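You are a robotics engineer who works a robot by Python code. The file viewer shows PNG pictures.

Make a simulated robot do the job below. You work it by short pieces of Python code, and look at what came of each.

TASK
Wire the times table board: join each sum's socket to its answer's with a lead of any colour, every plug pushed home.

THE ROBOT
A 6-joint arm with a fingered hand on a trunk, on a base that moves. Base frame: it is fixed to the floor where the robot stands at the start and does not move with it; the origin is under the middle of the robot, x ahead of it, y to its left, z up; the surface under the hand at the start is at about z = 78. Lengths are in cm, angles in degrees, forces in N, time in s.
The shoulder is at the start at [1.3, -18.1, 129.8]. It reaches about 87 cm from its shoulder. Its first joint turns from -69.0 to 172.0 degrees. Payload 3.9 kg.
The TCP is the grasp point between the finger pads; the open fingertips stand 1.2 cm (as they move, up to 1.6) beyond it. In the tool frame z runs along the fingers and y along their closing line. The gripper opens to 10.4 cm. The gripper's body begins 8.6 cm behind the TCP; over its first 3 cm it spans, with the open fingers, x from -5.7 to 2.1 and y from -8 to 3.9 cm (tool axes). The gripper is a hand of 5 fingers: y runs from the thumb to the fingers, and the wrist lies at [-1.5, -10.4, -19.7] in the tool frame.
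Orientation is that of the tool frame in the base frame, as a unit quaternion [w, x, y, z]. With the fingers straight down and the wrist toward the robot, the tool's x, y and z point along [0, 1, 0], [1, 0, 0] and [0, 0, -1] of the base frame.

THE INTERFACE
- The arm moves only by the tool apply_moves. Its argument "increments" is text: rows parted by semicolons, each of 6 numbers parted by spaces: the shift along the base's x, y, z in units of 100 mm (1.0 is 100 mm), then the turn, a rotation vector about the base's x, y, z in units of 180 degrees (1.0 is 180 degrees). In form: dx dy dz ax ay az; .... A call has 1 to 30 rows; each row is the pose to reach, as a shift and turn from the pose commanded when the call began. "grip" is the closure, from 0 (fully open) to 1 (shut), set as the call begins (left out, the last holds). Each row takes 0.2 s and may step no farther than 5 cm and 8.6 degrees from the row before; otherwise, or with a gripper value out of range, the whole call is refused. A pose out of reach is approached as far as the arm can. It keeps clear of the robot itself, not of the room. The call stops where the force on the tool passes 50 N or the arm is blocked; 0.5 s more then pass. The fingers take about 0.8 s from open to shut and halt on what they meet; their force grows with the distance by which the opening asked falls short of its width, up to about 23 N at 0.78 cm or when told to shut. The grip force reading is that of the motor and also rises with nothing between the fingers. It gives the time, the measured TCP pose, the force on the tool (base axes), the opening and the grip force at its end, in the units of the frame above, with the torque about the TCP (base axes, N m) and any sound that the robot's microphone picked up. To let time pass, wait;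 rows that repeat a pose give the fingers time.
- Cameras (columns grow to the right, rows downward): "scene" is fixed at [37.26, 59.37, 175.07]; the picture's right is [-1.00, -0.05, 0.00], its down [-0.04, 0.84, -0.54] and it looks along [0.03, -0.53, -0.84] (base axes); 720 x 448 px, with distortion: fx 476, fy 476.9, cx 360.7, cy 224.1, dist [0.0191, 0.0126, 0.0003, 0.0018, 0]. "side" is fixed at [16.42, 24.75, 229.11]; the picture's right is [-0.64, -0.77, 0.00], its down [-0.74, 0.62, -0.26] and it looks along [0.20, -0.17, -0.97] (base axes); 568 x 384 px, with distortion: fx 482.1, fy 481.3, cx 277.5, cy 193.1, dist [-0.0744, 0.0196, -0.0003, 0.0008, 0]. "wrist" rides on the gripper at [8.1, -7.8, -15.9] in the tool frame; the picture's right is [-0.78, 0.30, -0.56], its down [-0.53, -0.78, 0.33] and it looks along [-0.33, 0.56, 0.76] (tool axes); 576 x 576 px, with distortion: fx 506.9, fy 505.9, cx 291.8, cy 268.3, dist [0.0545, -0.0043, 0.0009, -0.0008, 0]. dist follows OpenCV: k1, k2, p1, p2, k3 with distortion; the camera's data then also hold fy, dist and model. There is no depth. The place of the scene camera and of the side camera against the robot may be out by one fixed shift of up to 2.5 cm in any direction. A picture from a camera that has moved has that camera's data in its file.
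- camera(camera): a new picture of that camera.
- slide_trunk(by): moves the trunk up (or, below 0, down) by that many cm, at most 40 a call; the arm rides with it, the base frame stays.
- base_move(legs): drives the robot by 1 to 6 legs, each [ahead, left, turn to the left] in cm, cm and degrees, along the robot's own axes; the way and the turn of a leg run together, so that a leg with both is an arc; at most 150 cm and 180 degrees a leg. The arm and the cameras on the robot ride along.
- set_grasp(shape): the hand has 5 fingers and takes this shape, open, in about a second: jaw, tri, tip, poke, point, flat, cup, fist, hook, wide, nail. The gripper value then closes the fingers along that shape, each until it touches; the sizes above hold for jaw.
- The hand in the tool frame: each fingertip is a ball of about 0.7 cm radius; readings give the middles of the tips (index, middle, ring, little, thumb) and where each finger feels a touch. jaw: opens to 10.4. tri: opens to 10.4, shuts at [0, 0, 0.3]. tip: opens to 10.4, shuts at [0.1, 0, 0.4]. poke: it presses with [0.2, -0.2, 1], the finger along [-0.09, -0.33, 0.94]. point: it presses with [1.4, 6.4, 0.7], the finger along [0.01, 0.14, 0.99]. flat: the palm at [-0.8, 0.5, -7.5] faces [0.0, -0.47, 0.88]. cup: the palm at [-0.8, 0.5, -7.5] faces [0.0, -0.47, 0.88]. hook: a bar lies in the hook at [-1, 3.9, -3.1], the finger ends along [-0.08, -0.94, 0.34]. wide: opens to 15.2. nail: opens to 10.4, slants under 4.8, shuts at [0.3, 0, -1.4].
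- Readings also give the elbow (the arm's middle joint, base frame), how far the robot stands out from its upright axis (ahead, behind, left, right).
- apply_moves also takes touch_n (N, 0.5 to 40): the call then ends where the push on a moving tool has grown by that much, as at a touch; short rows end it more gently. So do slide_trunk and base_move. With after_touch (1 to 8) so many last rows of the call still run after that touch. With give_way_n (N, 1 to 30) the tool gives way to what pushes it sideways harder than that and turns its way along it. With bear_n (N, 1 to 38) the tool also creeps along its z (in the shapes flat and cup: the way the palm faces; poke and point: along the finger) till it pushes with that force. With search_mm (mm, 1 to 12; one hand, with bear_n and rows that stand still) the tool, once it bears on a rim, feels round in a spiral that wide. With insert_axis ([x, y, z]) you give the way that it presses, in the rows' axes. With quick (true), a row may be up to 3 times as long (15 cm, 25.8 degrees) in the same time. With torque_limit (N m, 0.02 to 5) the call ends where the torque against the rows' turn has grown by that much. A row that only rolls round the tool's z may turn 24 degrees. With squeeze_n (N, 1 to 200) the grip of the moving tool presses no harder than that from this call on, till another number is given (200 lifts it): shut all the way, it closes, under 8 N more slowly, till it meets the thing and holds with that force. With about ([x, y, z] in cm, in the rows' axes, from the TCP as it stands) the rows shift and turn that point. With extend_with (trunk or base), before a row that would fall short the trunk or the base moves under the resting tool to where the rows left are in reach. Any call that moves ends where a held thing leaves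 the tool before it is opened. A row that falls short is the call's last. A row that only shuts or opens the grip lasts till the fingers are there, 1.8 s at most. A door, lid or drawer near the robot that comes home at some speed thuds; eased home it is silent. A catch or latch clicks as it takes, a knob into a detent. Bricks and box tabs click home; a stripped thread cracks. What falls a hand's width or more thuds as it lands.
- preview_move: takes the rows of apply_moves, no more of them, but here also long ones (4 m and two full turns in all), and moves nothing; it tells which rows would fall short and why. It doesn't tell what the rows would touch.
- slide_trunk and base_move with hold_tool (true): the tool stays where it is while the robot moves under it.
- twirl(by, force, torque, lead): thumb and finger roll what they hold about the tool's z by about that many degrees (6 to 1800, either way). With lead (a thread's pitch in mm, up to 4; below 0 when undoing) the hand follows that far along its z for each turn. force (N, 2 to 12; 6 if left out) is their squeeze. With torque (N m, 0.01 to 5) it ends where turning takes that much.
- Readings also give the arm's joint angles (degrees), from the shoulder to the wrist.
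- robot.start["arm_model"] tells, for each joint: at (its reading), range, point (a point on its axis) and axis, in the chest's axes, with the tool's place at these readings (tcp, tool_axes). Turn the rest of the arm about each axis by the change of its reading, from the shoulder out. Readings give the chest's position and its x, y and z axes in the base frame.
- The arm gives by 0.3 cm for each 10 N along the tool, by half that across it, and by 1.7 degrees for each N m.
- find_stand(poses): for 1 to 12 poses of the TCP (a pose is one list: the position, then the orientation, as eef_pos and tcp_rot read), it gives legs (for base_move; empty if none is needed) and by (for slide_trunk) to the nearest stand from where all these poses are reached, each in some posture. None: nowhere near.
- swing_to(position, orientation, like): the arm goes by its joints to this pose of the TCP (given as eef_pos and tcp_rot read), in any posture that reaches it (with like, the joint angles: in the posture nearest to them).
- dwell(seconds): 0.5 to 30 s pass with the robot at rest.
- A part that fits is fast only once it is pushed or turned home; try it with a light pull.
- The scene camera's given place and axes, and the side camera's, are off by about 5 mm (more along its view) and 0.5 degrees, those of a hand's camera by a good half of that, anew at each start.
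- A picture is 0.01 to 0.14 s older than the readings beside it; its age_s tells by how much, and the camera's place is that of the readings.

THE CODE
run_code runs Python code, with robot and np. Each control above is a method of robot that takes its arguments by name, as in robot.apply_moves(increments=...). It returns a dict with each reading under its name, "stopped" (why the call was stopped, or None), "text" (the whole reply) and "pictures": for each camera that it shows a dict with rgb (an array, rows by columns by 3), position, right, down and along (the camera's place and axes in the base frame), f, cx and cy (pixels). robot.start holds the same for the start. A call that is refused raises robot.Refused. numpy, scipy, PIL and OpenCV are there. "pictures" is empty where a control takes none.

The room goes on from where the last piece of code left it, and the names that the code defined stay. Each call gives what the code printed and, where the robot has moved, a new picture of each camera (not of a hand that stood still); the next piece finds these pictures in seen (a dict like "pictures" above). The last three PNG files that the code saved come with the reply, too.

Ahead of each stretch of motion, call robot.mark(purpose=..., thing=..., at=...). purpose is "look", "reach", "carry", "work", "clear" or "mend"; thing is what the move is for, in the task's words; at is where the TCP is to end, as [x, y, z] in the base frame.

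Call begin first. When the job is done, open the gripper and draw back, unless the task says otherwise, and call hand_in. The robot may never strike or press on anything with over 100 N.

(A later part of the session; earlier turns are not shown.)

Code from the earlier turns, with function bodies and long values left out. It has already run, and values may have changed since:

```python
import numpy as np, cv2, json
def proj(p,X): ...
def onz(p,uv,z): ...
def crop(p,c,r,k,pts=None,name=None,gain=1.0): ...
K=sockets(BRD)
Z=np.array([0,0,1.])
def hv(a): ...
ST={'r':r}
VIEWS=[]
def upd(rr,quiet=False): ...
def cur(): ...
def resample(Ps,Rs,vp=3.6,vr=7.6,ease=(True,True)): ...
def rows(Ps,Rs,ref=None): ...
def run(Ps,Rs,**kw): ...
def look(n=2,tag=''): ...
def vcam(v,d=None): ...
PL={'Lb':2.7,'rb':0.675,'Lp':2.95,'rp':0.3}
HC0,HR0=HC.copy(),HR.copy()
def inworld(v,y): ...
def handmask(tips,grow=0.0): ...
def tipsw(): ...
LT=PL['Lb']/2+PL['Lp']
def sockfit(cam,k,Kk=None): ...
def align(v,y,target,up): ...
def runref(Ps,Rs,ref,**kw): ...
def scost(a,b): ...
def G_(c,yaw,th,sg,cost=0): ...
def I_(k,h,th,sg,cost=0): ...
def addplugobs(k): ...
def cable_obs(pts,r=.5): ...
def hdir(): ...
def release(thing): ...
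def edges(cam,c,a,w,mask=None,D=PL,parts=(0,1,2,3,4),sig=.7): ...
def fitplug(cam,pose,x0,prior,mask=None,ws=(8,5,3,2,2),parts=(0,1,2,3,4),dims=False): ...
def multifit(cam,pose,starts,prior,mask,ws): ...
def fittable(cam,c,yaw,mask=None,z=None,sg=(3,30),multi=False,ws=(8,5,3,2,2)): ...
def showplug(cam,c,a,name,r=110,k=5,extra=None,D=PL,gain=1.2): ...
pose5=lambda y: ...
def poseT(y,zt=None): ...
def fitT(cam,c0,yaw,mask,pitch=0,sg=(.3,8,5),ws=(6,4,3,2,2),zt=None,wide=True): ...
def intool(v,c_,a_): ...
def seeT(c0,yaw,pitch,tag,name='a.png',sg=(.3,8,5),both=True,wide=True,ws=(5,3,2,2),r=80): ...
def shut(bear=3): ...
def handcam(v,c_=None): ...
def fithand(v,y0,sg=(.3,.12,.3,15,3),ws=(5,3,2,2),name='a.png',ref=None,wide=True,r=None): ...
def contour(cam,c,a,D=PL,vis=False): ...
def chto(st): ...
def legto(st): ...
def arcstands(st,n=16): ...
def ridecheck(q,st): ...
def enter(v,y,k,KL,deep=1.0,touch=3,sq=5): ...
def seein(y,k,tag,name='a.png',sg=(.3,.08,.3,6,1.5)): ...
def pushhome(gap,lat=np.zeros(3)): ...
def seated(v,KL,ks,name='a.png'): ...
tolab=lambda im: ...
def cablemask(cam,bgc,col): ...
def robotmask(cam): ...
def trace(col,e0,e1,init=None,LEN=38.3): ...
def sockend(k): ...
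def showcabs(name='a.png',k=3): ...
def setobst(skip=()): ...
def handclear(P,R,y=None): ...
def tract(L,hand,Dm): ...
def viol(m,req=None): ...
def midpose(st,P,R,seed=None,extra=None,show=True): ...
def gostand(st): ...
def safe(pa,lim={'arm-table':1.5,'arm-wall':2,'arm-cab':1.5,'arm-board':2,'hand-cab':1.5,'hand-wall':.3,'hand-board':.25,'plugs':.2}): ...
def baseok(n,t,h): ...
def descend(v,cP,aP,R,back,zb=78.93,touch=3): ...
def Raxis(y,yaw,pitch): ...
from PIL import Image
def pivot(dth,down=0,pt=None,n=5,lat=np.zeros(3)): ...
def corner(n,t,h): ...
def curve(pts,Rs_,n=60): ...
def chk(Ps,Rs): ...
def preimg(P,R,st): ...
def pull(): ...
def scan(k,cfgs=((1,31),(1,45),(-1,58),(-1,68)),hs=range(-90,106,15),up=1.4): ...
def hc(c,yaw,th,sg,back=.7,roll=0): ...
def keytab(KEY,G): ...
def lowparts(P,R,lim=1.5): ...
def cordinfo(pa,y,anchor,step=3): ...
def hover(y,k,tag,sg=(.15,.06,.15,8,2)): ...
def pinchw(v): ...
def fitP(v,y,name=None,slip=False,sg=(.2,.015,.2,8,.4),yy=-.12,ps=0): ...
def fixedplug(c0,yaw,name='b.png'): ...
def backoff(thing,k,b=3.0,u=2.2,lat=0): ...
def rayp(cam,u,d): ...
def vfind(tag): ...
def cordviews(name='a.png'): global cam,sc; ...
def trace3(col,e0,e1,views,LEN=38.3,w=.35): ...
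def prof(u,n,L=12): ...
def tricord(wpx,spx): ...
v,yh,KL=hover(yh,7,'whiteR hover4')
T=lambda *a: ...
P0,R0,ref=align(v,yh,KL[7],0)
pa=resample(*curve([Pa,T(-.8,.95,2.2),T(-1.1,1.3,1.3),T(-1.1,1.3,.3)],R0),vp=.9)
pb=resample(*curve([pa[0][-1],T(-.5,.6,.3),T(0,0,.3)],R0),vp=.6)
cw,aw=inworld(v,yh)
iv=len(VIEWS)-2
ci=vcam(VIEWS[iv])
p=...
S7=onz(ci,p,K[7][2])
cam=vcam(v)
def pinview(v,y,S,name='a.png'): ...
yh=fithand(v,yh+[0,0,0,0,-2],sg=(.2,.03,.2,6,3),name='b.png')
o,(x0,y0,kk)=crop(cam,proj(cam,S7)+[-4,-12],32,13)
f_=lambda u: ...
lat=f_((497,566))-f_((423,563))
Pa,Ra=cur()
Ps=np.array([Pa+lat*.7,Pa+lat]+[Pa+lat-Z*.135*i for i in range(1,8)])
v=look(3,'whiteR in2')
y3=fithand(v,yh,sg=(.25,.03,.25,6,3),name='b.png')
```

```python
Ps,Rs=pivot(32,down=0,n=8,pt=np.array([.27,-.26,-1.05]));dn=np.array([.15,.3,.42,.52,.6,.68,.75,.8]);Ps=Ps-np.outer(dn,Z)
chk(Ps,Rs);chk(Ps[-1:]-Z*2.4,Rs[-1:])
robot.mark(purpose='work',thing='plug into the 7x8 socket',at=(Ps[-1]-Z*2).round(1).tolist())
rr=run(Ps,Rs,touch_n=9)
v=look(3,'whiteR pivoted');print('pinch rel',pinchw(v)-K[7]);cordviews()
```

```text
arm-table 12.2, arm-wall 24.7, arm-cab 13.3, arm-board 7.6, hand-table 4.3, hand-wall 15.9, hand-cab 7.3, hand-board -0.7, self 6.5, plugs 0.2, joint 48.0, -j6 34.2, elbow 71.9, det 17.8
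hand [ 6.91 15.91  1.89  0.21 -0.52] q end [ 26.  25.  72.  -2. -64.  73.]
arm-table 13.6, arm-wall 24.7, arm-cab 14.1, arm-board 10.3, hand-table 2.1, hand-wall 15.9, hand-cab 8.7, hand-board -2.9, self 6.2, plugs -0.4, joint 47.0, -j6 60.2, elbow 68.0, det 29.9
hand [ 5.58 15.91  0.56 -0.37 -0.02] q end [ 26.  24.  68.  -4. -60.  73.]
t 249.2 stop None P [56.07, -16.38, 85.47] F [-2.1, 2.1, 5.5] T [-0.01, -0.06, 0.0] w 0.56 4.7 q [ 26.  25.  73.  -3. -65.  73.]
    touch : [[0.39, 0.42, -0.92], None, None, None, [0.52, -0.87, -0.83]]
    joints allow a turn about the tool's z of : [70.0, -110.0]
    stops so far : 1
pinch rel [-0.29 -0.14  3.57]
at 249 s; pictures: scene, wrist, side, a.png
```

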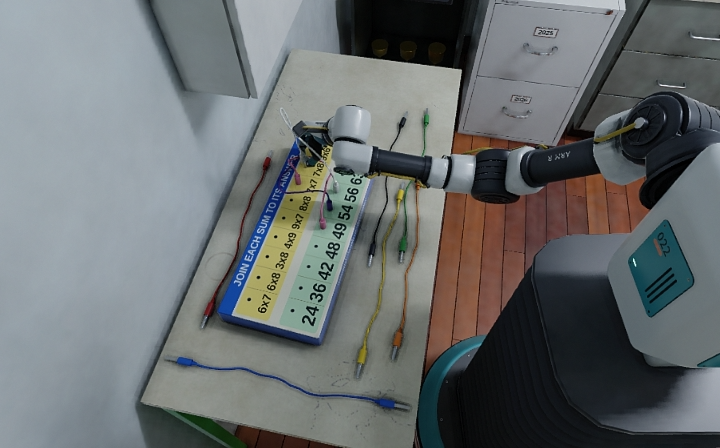

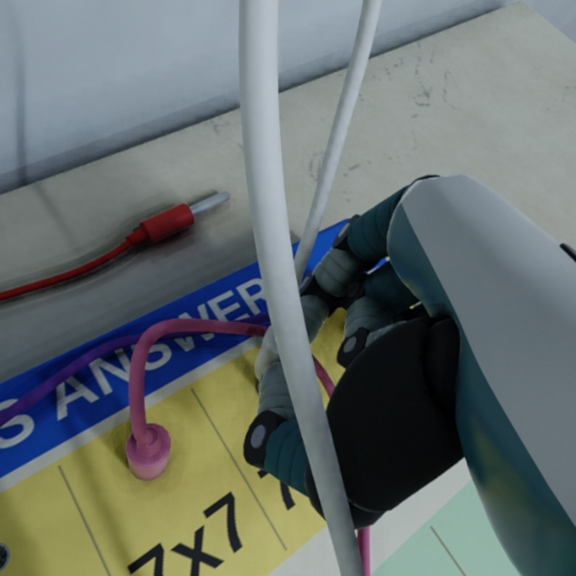

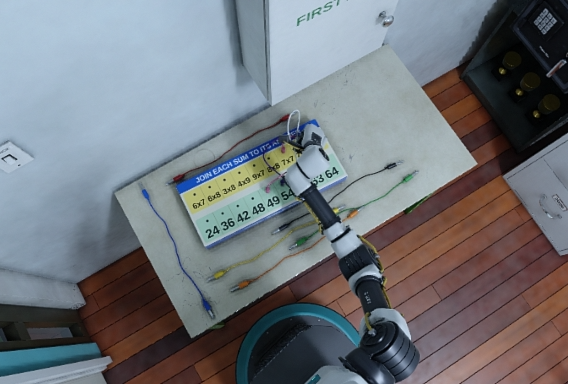

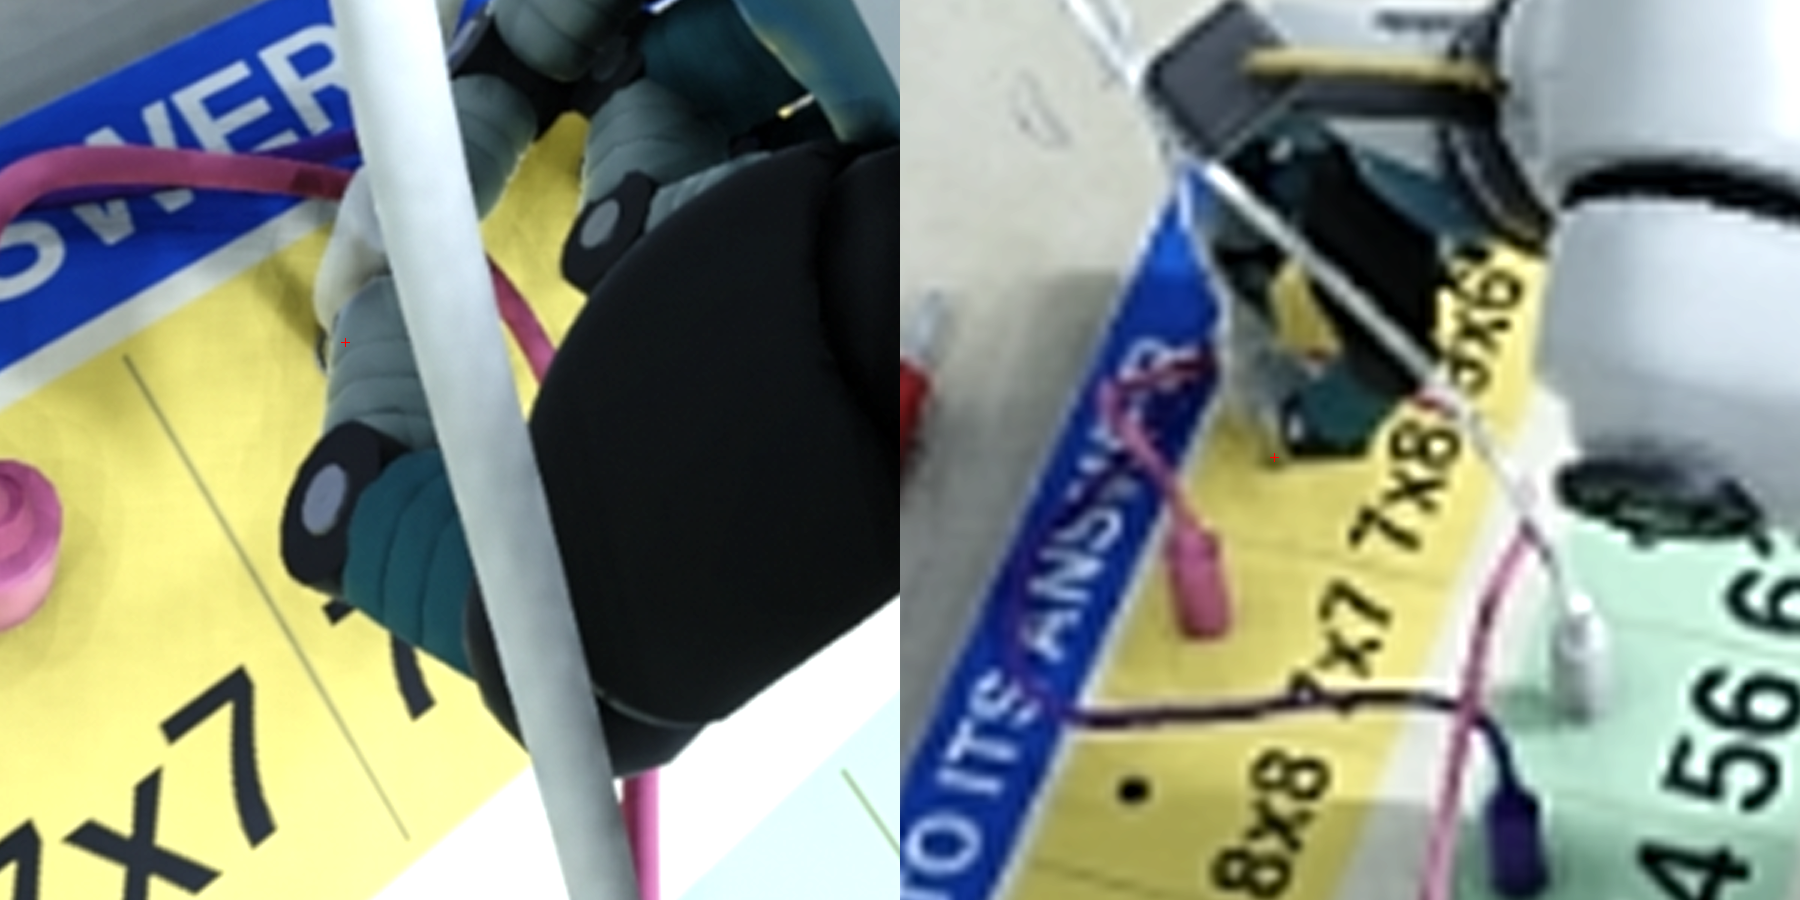

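```python
robot.mark(purpose='work',thing='push the plug home in the 7x8 socket',at=(cur()[0]-Z*2.3).round(1).tolist())
ok=pushhome(1.75,lat=np.array([0,.1,0]));print(ok,handclear(*cur()));print(ST['r']['fingertips'],(tipsw()-K[7]).round(2).tolist())
if ok: rr=pull()
v=look(3,'whiteR pushed');cordviews()
```

```text
t 252.3 stop None P [55.79, -16.4, 84.04] F [-9.3, 3.3, 17.8] T [-0.17, -0.05, 0.01] w 0.56 19.3 q [ 26.  24.  70.  -4. -61.  74.]
    touch : [[0.51, 0.41, -0.81], None, None, None, [0.47, -1.03, -0.8]]
    joints allow a turn about the tool's z of : [60.0, -100.0]
    stops so far : 1
t 253.2 stop None P [55.79, -16.4, 84.01] F [-10.9, 5.2, 21.7] T [-0.16, -0.02, 0.02] w 0.59 20.1 q [ 26.  24.  69.  -4. -61.  74.]
    touch : [[0.51, 0.42, -0.84], None, None, None, [0.33, -1.01, -0.82]]
    joints allow a turn about the tool's z of : [60.0, -100.0]
    stops so far : 1
pushed 1.46 heard [None, None]
False [ 6.6  16.15  1.58 -0.19 -0.39]
[[0.39, 0.7, -1.2], [-0.73, -0.26, -5.8], [-2.54, -0.37, -6.46], [-3.64, -0.54, -6.97], [0.3, -1.43, -1.55]] [[0.08, -1.19, 2.15], [-2.86, -1.47, 5.97], [-4.66, -2.17, 5.89], [-5.83, -2.51, 5.94], [-1.0, 0.66, 2.44]]
at 253 s; pictures: scene, wrist, side, a.png
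```

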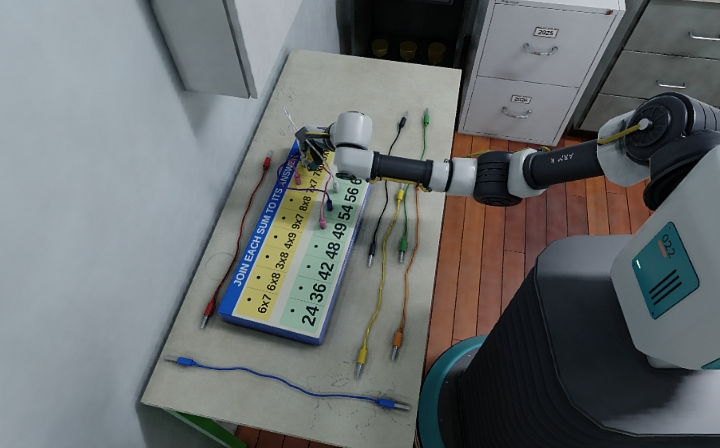

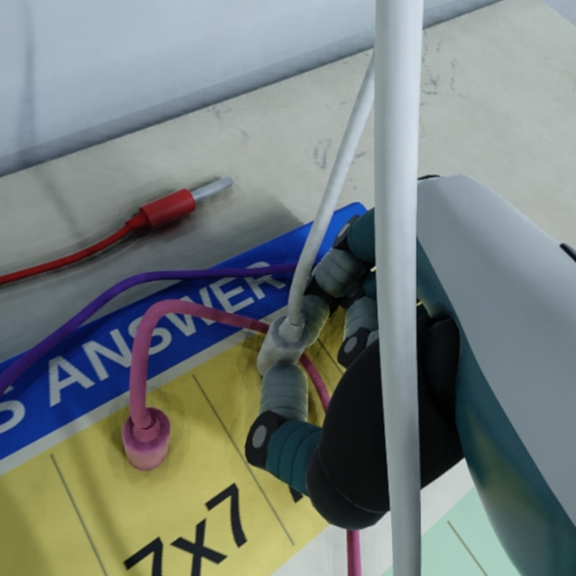

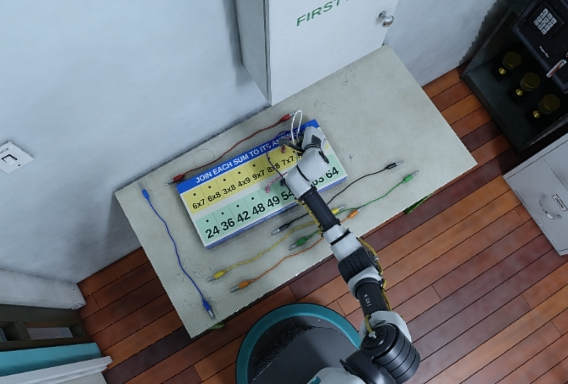

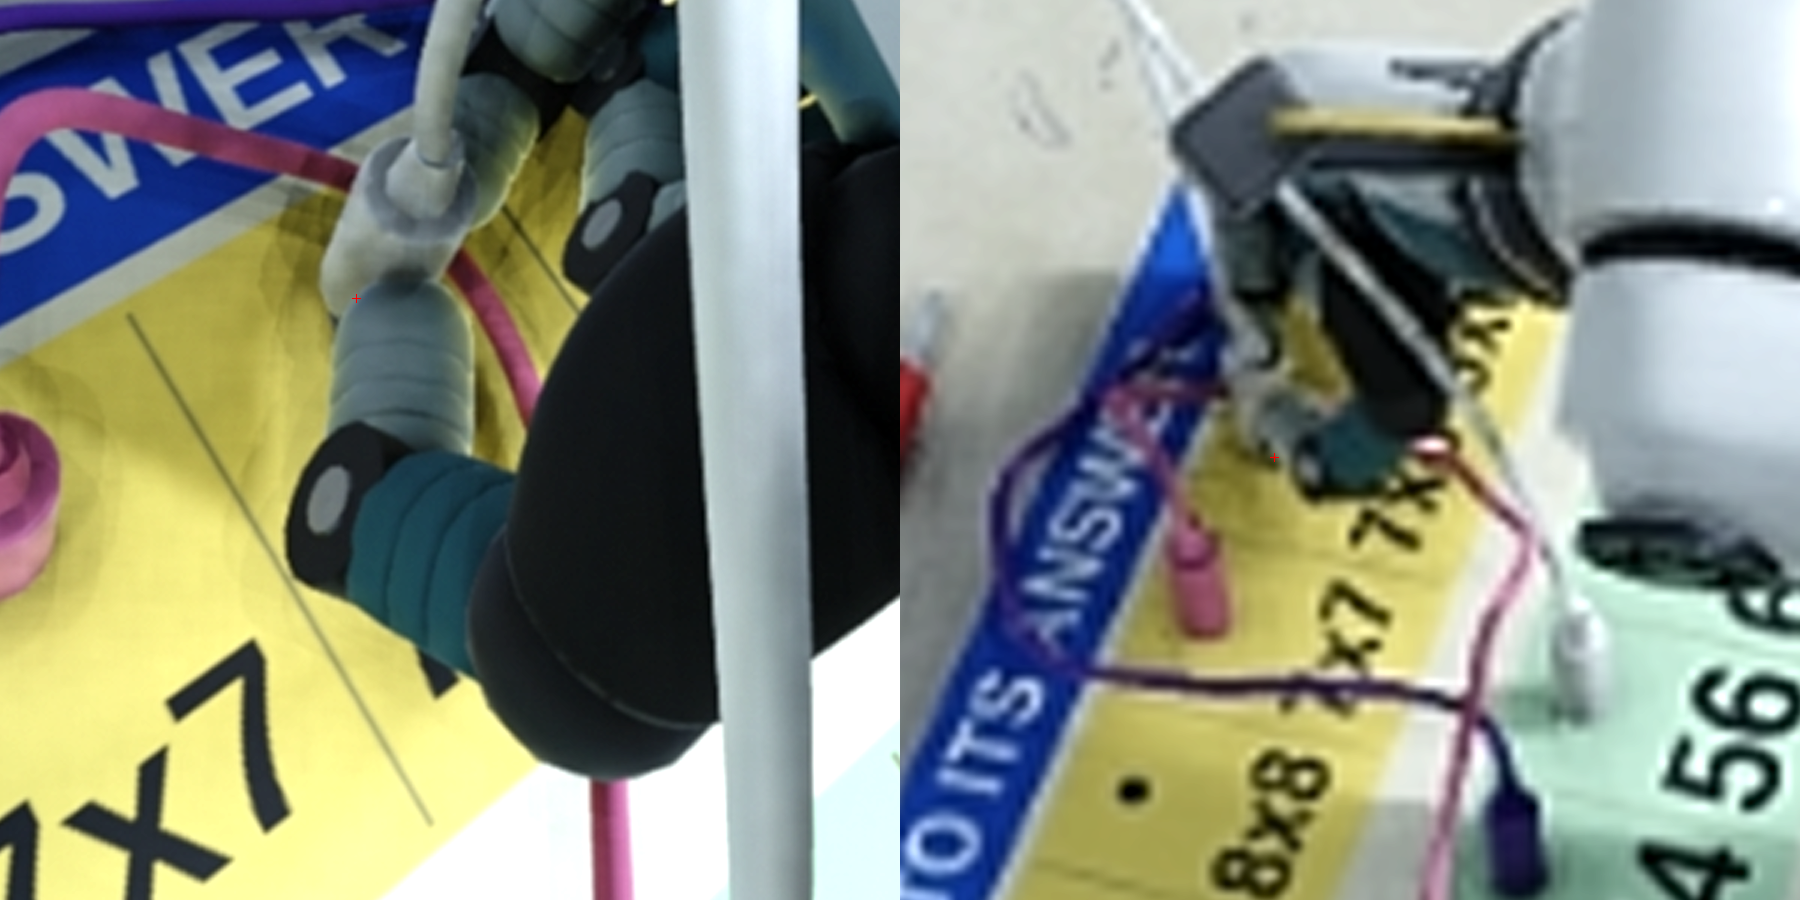

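```python
KL=K.copy();KL[7]=S7
cam=vcam(v);mk=handmask(v['tips'],.06);res=[]
pose=lambda y:(S7+np.array([y[1],y[2],PL['Lb']/2+y[0]]),-Z)
for g in(0,.3,.6,.9,1.2):
    y,qq=fitplug(cam,pose,[g,0,0],lambda y:np.r_[(y[0]-g)/.3,y[1:]/.1],mk[0],(4,3,2,2),parts=(0,2,3));print(g,y,qq);res.append((qq[2],y))
y=max(res,key=lambda a:a[0])[1];c_,a_=pose(y);showplug(cam,c_,a_,'a.png',45,9,gain=1.4)
print('pinch rel S7',pinchw(v)-S7);P,R=cur();t_=ST['r']['touch'];print([(P+R@t_[i]-S7).round(2) for i in(0,4)])
Cc=HC0@R.T+P-K[7];print([(i,Cc[i].round(1).tolist(),round(float(np.linalg.norm(Cc[i,:2]-(K[8]-K[7])[:2])-HR0[i]-.675),2)) for i in(15,16,17,18,19,20,29,31,32,33) if i<len(Cc)])
```

```text
0 [0.01 0.06 0.07] (23, 0.71, 9.8)
0.3 [0.71 0.08 0.03] (29, 0.82, 11.5)
0.6 [1.1  0.08 0.06] (36, 0.55, 17.6)
0.9 [1.26 0.07 0.11] (41, 0.42, 22.9)
1.2 [1.32 0.06 0.13] (40, 0.32, 25.0)
pinch rel S7 [-0.4  -0.11  2.1 ]
[array([ 0.37, -0.91,  1.86]), array([-0.36,  0.32,  1.77])]
[(15, [-1.8, -1.6, 3.4], 2.06), (16, [-0.8, -4.1, 3.5], -0.51), (17, [-3.6, -2.0, 3.5], 2.51), (18, [-2.9, -3.9, 3.2], 0.6), (19, [-5.1, -2.4, 3.8], 3.35), (20, [-4.8, -3.7, 3.5], 2.4), (29, [0.3, -2.5, 2.2], 1.65)]
at 253 s; pictures: a.png
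```

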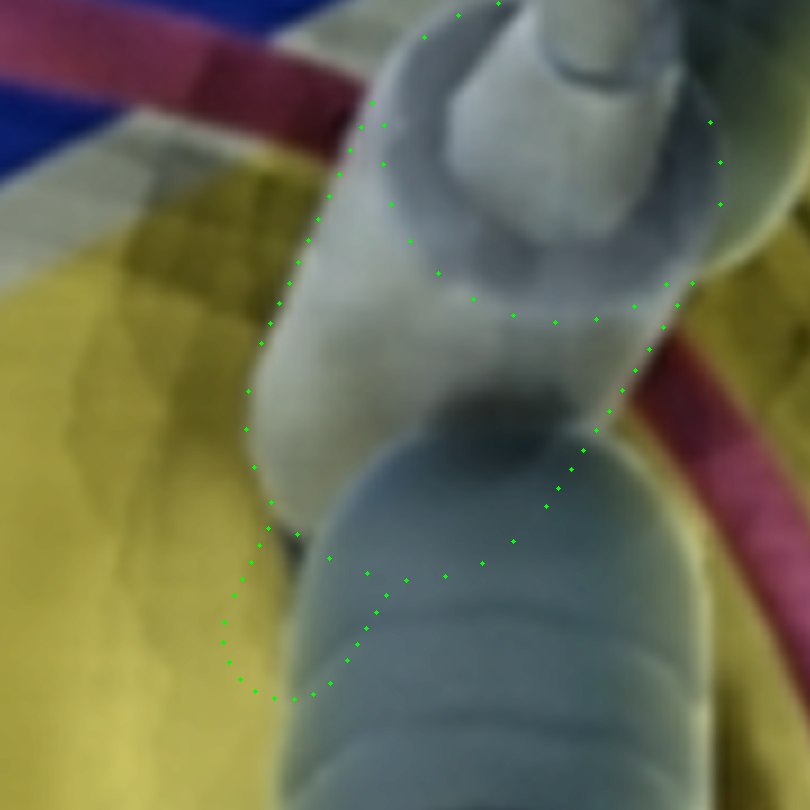

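```python
Pa,Ra=cur();F=np.array(ST['r']['contact_force'])
robot.mark(purpose='mend',thing='grip the white plug anew at its top',at=(Pa+Z*2.6).round(1).tolist())
d=Z*F[2]/17+np.r_[F[:2],0]/60
rr=upd(robot.apply_moves(increments=rows([Pa+d*.6,Pa+d],[Ra]*2)))
Pa,Ra=cur();rr=upd(robot.apply_moves(increments=rows([Pa],[Ra]),grip=.8))
AX=K[7]+[-.13,.1,0];TP=np.array([.3,-.17,-1.15])
Pa,Ra=cur();Pt=AX+Z*4.75-Ra@TP
pa=resample(*curve([Pa,Pa+Z*1.4+(Pt-Pa)*[.5,.5,0],Pt],Ra),vp=1.0);rr=run(*pa)
v=look(3,'whiteR regrip');cam=vcam(v);mk=handmask(v['tips'],.06);res=[]
for g in(.9,1.2,1.5):
    y,qq=fitplug(cam,pose,[g,0,0],lambda y:np.r_[(y[0]-g)/.3,y[1:]/.15],mk[0],(4,3,2,2),parts=(0,2,3));print(g,y,qq);res.append((qq[2],y))
y=max(res,key=lambda a:a[0])[1];c_,a_=pose(y);showplug(cam,c_,a_,'a.png',55,8,gain=1.4);print('tips rel plug axis',(tipsw()[[0,4]]-S7-[y[1],y[2],0]).round(2))
```

```text
t 253.9 stop None P [55.76, -16.39, 84.07] F [-3.9, 0.5, 4.3] T [-0.16, -0.05, -0.04] w 0.46 19.7 q [ 26.  24.  71.  -4. -63.  74.]
    touch : [[0.51, 0.41, -0.78], None, None, None, [0.44, -0.98, -0.89]]
    joints allow a turn about the tool's z of : [60.0, -100.0]
    stops so far : 1
t 255.9 stop None P [55.88, -15.92, 84.03] F [0.7, 6.9, 1.0] T [-0.21, 0.03, 0.0] w 2.21 0.0 q [ 26.  24.  72.  -4. -63.  74.]
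    mean force : [0.07, 2.81, 0.36]
    joints allow a turn about the tool's z of : [70.0, -100.0]
    stops so far : 1
t 257.6 stop None P [56.13, -16.13, 86.59] F [0.4, -0.2, -0.1] T [-0.01, -0.02, 0.0] w 2.06 0.1 q [ 27.  25.  75.  -2. -67.  72.]
    joints allow a turn about the tool's z of : [70.0, -110.0]
    stops so far : 1
0.9 [1.18 0.15 0.03] (27, 0.26, 20.6)
1.2 [1.34 0.13 0.09] (27, 0.22, 22.0)
1.5 [1.48 0.12 0.15] (30, 0.27, 23.2)
tips rel plug axis [[ 0.72 -2.23  4.78]
 [-0.81  0.98  4.95]]
at 258 s; pictures: scene, wrist, side, a.png
```

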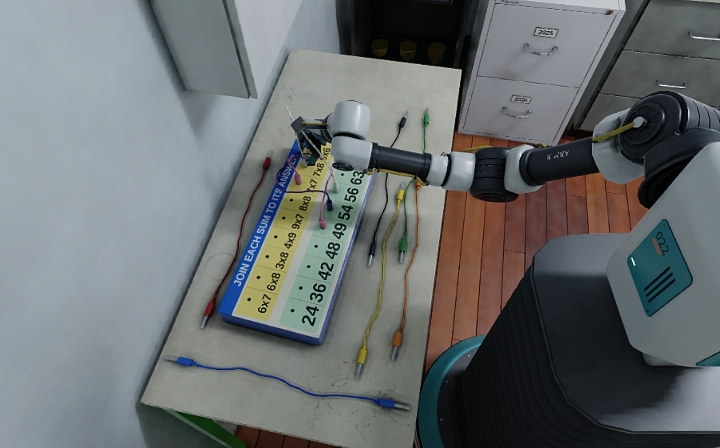

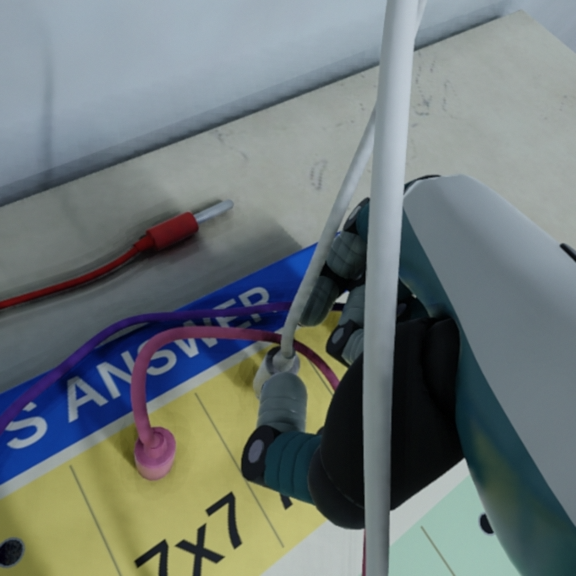

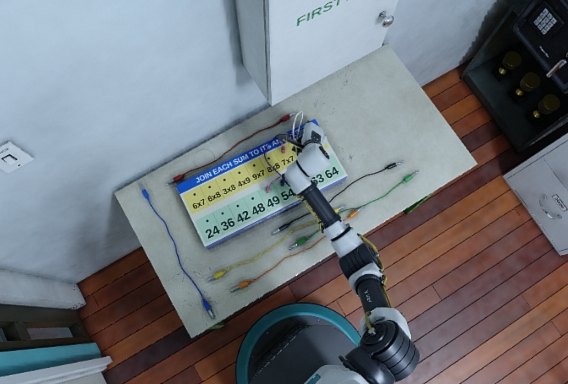

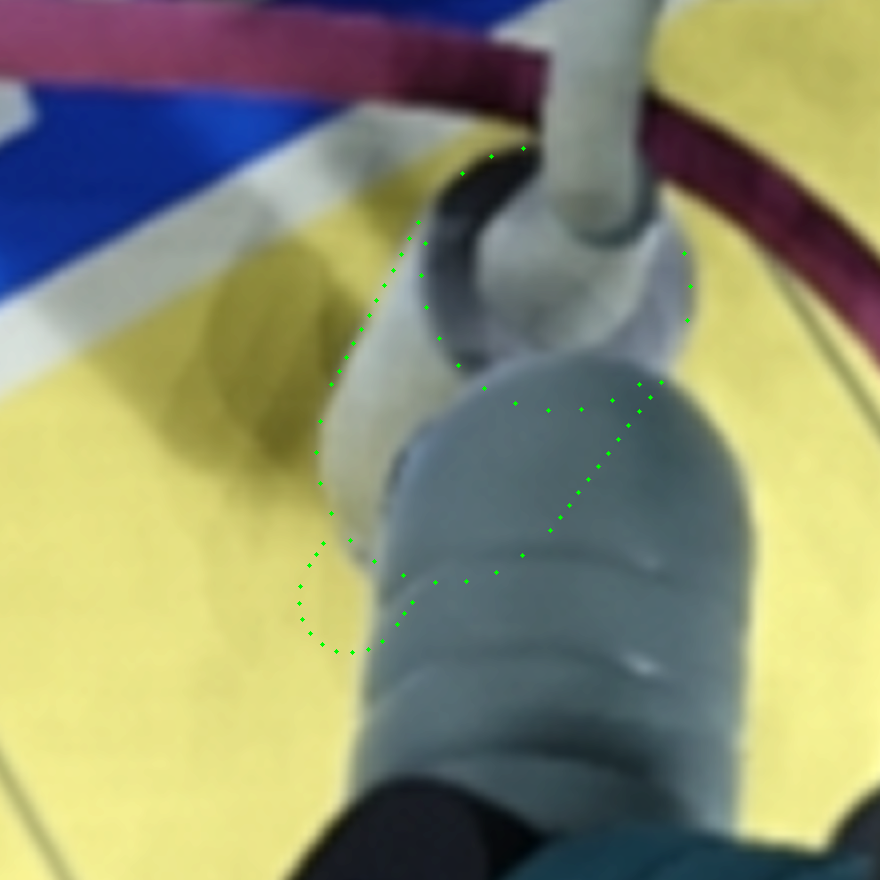

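```python
Pa,Ra=cur();P=Pa+hv(115)*.42+hv(25)*.15+Z*.15
robot.mark(purpose='reach',thing='collar of the white plug in the 7x8 socket',at=P.round(1).tolist())
rr=upd(robot.apply_moves(increments=rows([P,P],[Ra]*2)))
Pa,Ra=cur();rr=upd(robot.apply_moves(increments=rows([Pa],[Ra]),grip=1.0,squeeze_n=8))
print(rr['fingertips']);v=look(3,'collar held');cam=vcam(v);showplug(cam,c_,a_,'a.png',55,8,gain=1.4);print('tips rel plug axis',(tipsw()[[0,4]]-S7-[y[1],y[2],0]).round(2))
```

```text
t 258.2 stop None P [56.0, -15.79, 86.59] F [0.4, 0.7, -1.2] T [0.02, -0.01, 0.01] w 2.06 0.0 q [ 26.  25.  76.  -2. -68.  72.]
    joints allow a turn about the tool's z of : [70.0, -110.0]
    stops so far : 1
t 260.2 stop None P [55.96, -15.88, 86.67] F [-0.2, -3.1, 1.7] T [0.0, 0.04, -0.02] w 0.34 7.9 q [ 26.  25.  76.  -2. -68.  72.]
    mean force : [0.28, -1.41, 0.12]
    touch : [[0.15, 0.28, -0.77], None, None, None, [0.15, -0.34, -1.04]]
    joints allow a turn about the tool's z of : [70.0, -110.0]
    stops so far : 1
[[0.42, 0.8, -1.31], [-0.94, -0.37, -5.55], [-2.55, -0.53, -6.33], [-3.6, -0.85, -6.86], [0.31, -0.87, -1.67]]
tips rel plug axis [[ 0.37 -1.01  4.91]
 [-0.54  0.41  5.23]]
at 260 s; pictures: scene, wrist, side, a.png
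```

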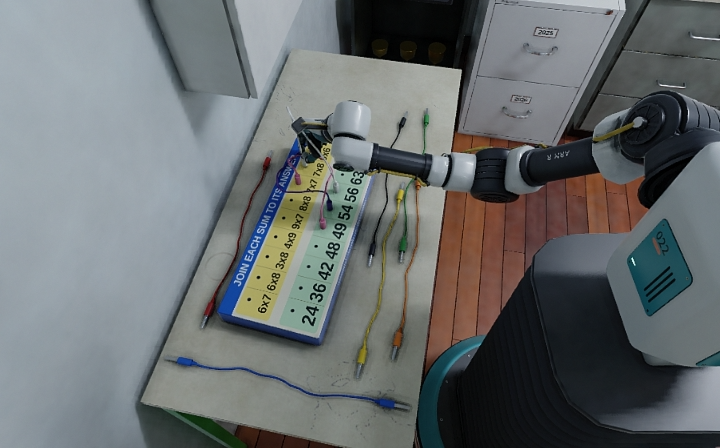

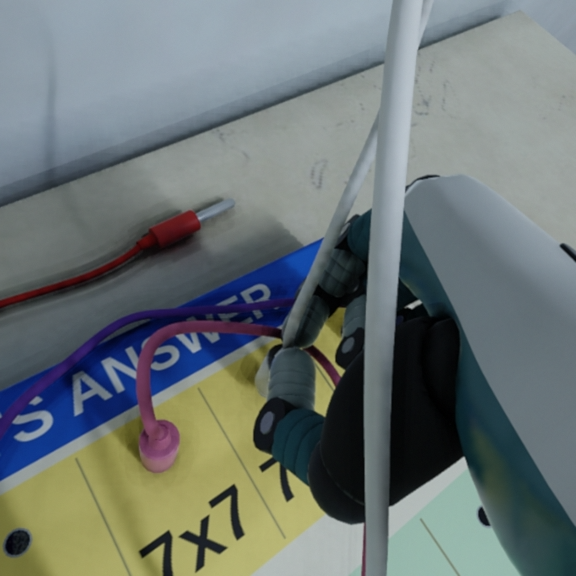

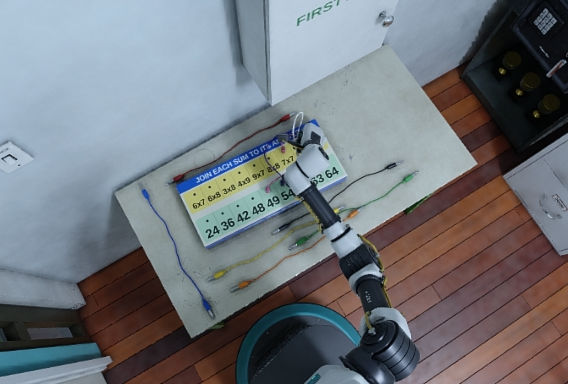

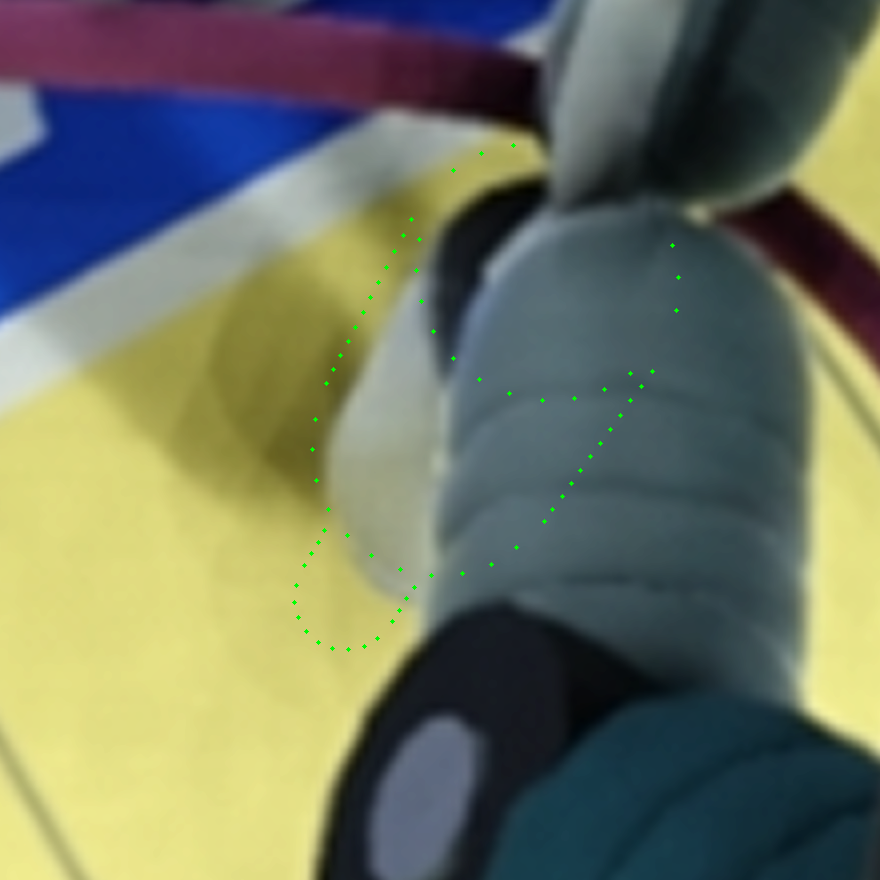

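```python
robot.mark(purpose='work',thing='push the plug home in the 7x8 socket',at=(cur()[0]-Z*1.8).round(1).tolist())
ok=pushhome(1.6,lat=np.array([-.04,-.1,0]));print(ok,handclear(*cur()));print(ST['r']['fingertips'],(tipsw()[[0,4]]-K[7]).round(2).tolist())
if ok: rr=pull()
v=look(3,'whiteR pushed2');cordviews()
```

```text
t 262.8 stop None P [56.0, -15.85, 85.58] F [-1.0, -3.5, 15.7] T [0.01, 0.01, -0.03] w 0.2 19.7 q [ 26.  24.  73.  -3. -65.  73.]
    touch : [[0.26, 0.15, -0.72], None, None, None, [0.17, -0.38, -0.88]]
    joints allow a turn about the tool's z of : [70.0, -110.0]
    heard : snap
    stops so far : 1
pushed 1.09 heard ['snap']
True [ 8.17 15.97  3.15  1.2  -0.48]
[[0.48, 0.71, -1.28], [-0.84, -0.2, -5.89], [-2.5, -0.38, -6.45], [-3.7, -0.58, -7.09], [0.25, -0.85, -1.63]] [[0.35, -0.63, 3.82], [-0.63, 0.64, 4.06]]
t 263.6 stop None P [56.02, -16.03, 85.64] F [0.2, -2.3, 1.6] T [0.02, 0.01, -0.01] w 0.03 19.9 q [ 26.  24.  74.  -2. -66.  73.]
    touch : [[0.19, 0.23, -0.63], None, None, None, [0.24, -0.35, -0.88]]
    joints allow a turn about the tool's z of : [70.0, -110.0]
    stops so far : 1
t 264.2 stop None P [56.04, -15.9, 85.79] F [0.3, -2.8, -0.3] T [0.0, -0.03, 0.0] w 0.0 20.2 q [ 26.  24.  75.  -3. -66.  73.]
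    touch : [[0.15, 0.26, -0.6], None, None, None, [0.24, -0.35, -0.83]]
    joints allow a turn about the tool's z of : [70.0, -110.0]
    stops so far : 1
pull moved [ 0.04 -0.05  0.21] F [0.3, -2.8, -0.3]
at 264 s; pictures: scene, wrist, side, a.png
```

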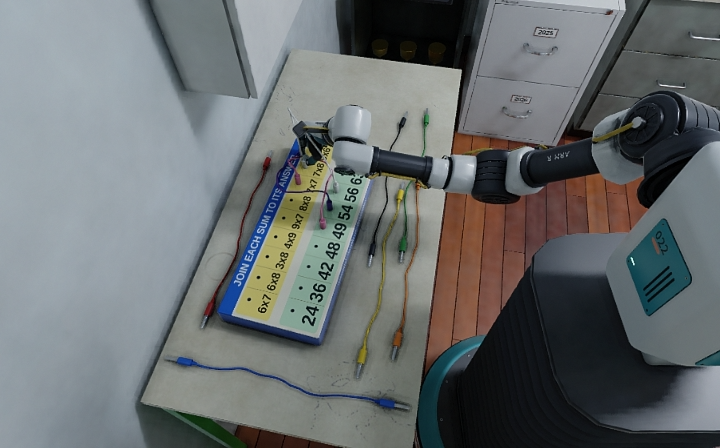

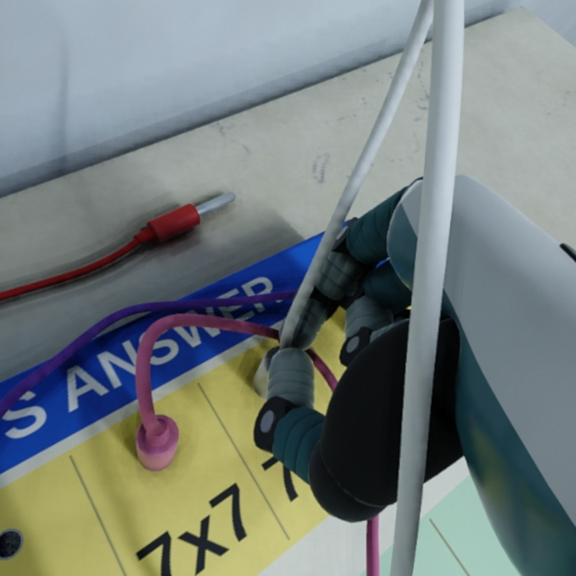

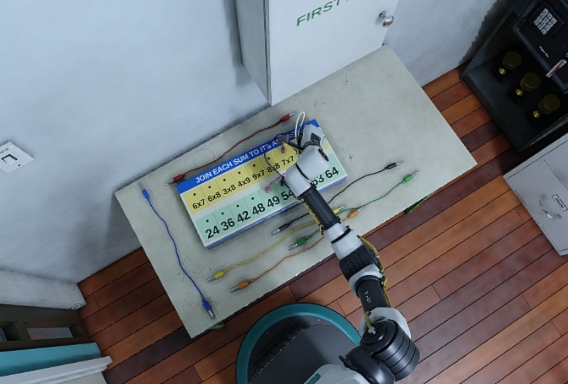

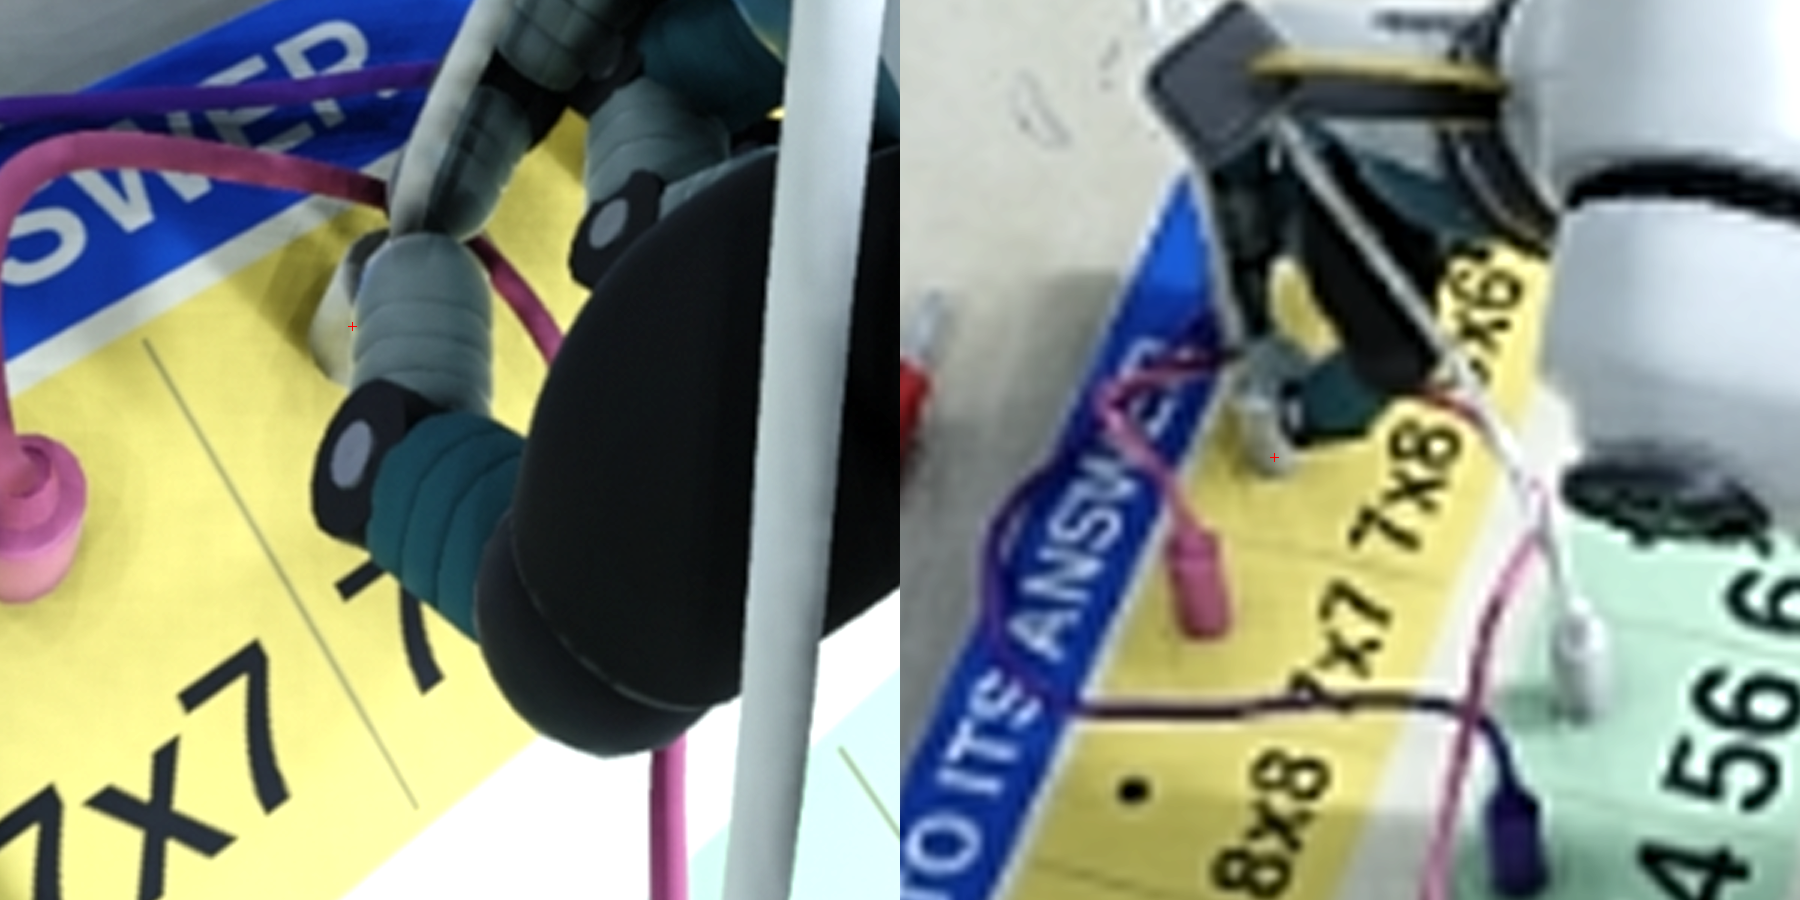

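```python
import inspect
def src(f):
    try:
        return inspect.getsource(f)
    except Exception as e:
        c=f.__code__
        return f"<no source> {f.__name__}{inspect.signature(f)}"
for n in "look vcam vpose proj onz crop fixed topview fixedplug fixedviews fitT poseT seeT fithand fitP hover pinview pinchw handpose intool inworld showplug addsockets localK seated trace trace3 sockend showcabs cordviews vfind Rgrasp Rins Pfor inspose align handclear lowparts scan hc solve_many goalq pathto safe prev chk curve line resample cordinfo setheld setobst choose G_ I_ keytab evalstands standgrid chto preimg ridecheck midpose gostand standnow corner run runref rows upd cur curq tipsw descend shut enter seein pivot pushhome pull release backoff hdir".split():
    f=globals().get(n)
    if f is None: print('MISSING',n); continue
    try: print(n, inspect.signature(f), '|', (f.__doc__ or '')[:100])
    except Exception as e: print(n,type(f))
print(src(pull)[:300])
print(cur())
```

```text
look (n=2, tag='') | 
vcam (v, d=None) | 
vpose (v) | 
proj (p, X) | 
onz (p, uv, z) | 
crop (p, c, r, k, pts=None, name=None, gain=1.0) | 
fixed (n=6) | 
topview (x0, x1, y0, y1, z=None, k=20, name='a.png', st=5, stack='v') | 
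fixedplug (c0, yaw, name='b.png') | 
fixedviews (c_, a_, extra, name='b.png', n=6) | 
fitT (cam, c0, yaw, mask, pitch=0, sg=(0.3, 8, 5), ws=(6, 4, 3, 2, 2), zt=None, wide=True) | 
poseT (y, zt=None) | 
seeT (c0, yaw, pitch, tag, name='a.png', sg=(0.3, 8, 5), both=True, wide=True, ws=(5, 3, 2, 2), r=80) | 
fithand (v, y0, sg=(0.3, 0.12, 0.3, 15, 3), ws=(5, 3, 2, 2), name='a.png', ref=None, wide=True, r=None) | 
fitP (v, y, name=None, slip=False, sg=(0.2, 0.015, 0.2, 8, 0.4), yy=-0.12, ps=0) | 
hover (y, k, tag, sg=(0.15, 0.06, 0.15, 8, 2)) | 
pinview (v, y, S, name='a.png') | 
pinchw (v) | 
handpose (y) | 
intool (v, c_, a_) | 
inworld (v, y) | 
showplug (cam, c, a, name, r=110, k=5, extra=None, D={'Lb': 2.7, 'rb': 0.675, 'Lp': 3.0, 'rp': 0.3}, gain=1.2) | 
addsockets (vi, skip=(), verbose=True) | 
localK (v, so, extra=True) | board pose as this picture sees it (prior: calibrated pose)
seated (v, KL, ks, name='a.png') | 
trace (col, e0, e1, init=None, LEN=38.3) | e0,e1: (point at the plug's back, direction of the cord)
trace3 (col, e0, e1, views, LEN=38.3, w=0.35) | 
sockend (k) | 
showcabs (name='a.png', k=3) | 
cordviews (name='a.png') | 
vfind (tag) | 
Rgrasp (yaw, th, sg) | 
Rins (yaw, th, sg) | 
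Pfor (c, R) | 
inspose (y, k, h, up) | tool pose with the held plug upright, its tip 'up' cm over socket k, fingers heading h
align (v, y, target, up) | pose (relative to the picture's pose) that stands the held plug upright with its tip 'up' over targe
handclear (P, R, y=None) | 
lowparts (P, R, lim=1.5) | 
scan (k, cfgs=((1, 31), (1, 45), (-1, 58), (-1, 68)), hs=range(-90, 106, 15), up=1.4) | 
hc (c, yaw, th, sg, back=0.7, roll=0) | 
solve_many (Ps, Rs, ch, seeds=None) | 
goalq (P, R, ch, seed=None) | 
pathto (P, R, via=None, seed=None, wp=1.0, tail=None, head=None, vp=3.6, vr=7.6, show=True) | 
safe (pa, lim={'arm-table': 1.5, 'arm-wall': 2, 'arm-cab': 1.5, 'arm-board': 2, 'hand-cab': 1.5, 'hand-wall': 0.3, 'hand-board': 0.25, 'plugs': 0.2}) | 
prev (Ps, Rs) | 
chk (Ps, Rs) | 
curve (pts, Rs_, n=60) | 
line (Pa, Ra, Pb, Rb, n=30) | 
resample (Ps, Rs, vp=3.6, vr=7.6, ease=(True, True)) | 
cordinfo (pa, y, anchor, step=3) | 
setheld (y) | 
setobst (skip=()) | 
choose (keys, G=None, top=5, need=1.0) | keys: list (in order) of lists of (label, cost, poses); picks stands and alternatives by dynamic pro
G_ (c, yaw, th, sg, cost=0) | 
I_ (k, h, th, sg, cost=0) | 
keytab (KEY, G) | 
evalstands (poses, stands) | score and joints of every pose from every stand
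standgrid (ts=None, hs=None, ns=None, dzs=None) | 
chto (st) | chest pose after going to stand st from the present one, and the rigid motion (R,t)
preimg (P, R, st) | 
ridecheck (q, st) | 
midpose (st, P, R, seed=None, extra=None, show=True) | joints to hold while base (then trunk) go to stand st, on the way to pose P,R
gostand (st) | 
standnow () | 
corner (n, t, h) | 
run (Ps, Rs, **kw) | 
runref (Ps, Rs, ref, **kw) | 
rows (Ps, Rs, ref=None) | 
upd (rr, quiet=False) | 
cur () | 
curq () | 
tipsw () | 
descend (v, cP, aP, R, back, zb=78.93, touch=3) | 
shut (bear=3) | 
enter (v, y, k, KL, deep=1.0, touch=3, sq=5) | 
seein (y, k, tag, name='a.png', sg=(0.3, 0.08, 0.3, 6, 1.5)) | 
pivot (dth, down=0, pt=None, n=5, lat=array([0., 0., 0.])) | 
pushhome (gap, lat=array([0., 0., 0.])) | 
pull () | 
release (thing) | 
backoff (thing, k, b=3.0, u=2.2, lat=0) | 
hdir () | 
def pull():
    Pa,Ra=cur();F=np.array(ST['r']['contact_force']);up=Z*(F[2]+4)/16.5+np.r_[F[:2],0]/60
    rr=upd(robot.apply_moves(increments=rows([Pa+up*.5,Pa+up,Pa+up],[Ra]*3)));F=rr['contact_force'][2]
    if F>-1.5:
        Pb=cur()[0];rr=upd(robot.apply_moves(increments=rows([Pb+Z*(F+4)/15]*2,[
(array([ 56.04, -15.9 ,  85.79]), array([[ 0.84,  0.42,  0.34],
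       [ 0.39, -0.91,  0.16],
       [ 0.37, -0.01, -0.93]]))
at 264 s; pictures: none, as the robot has not moved
```

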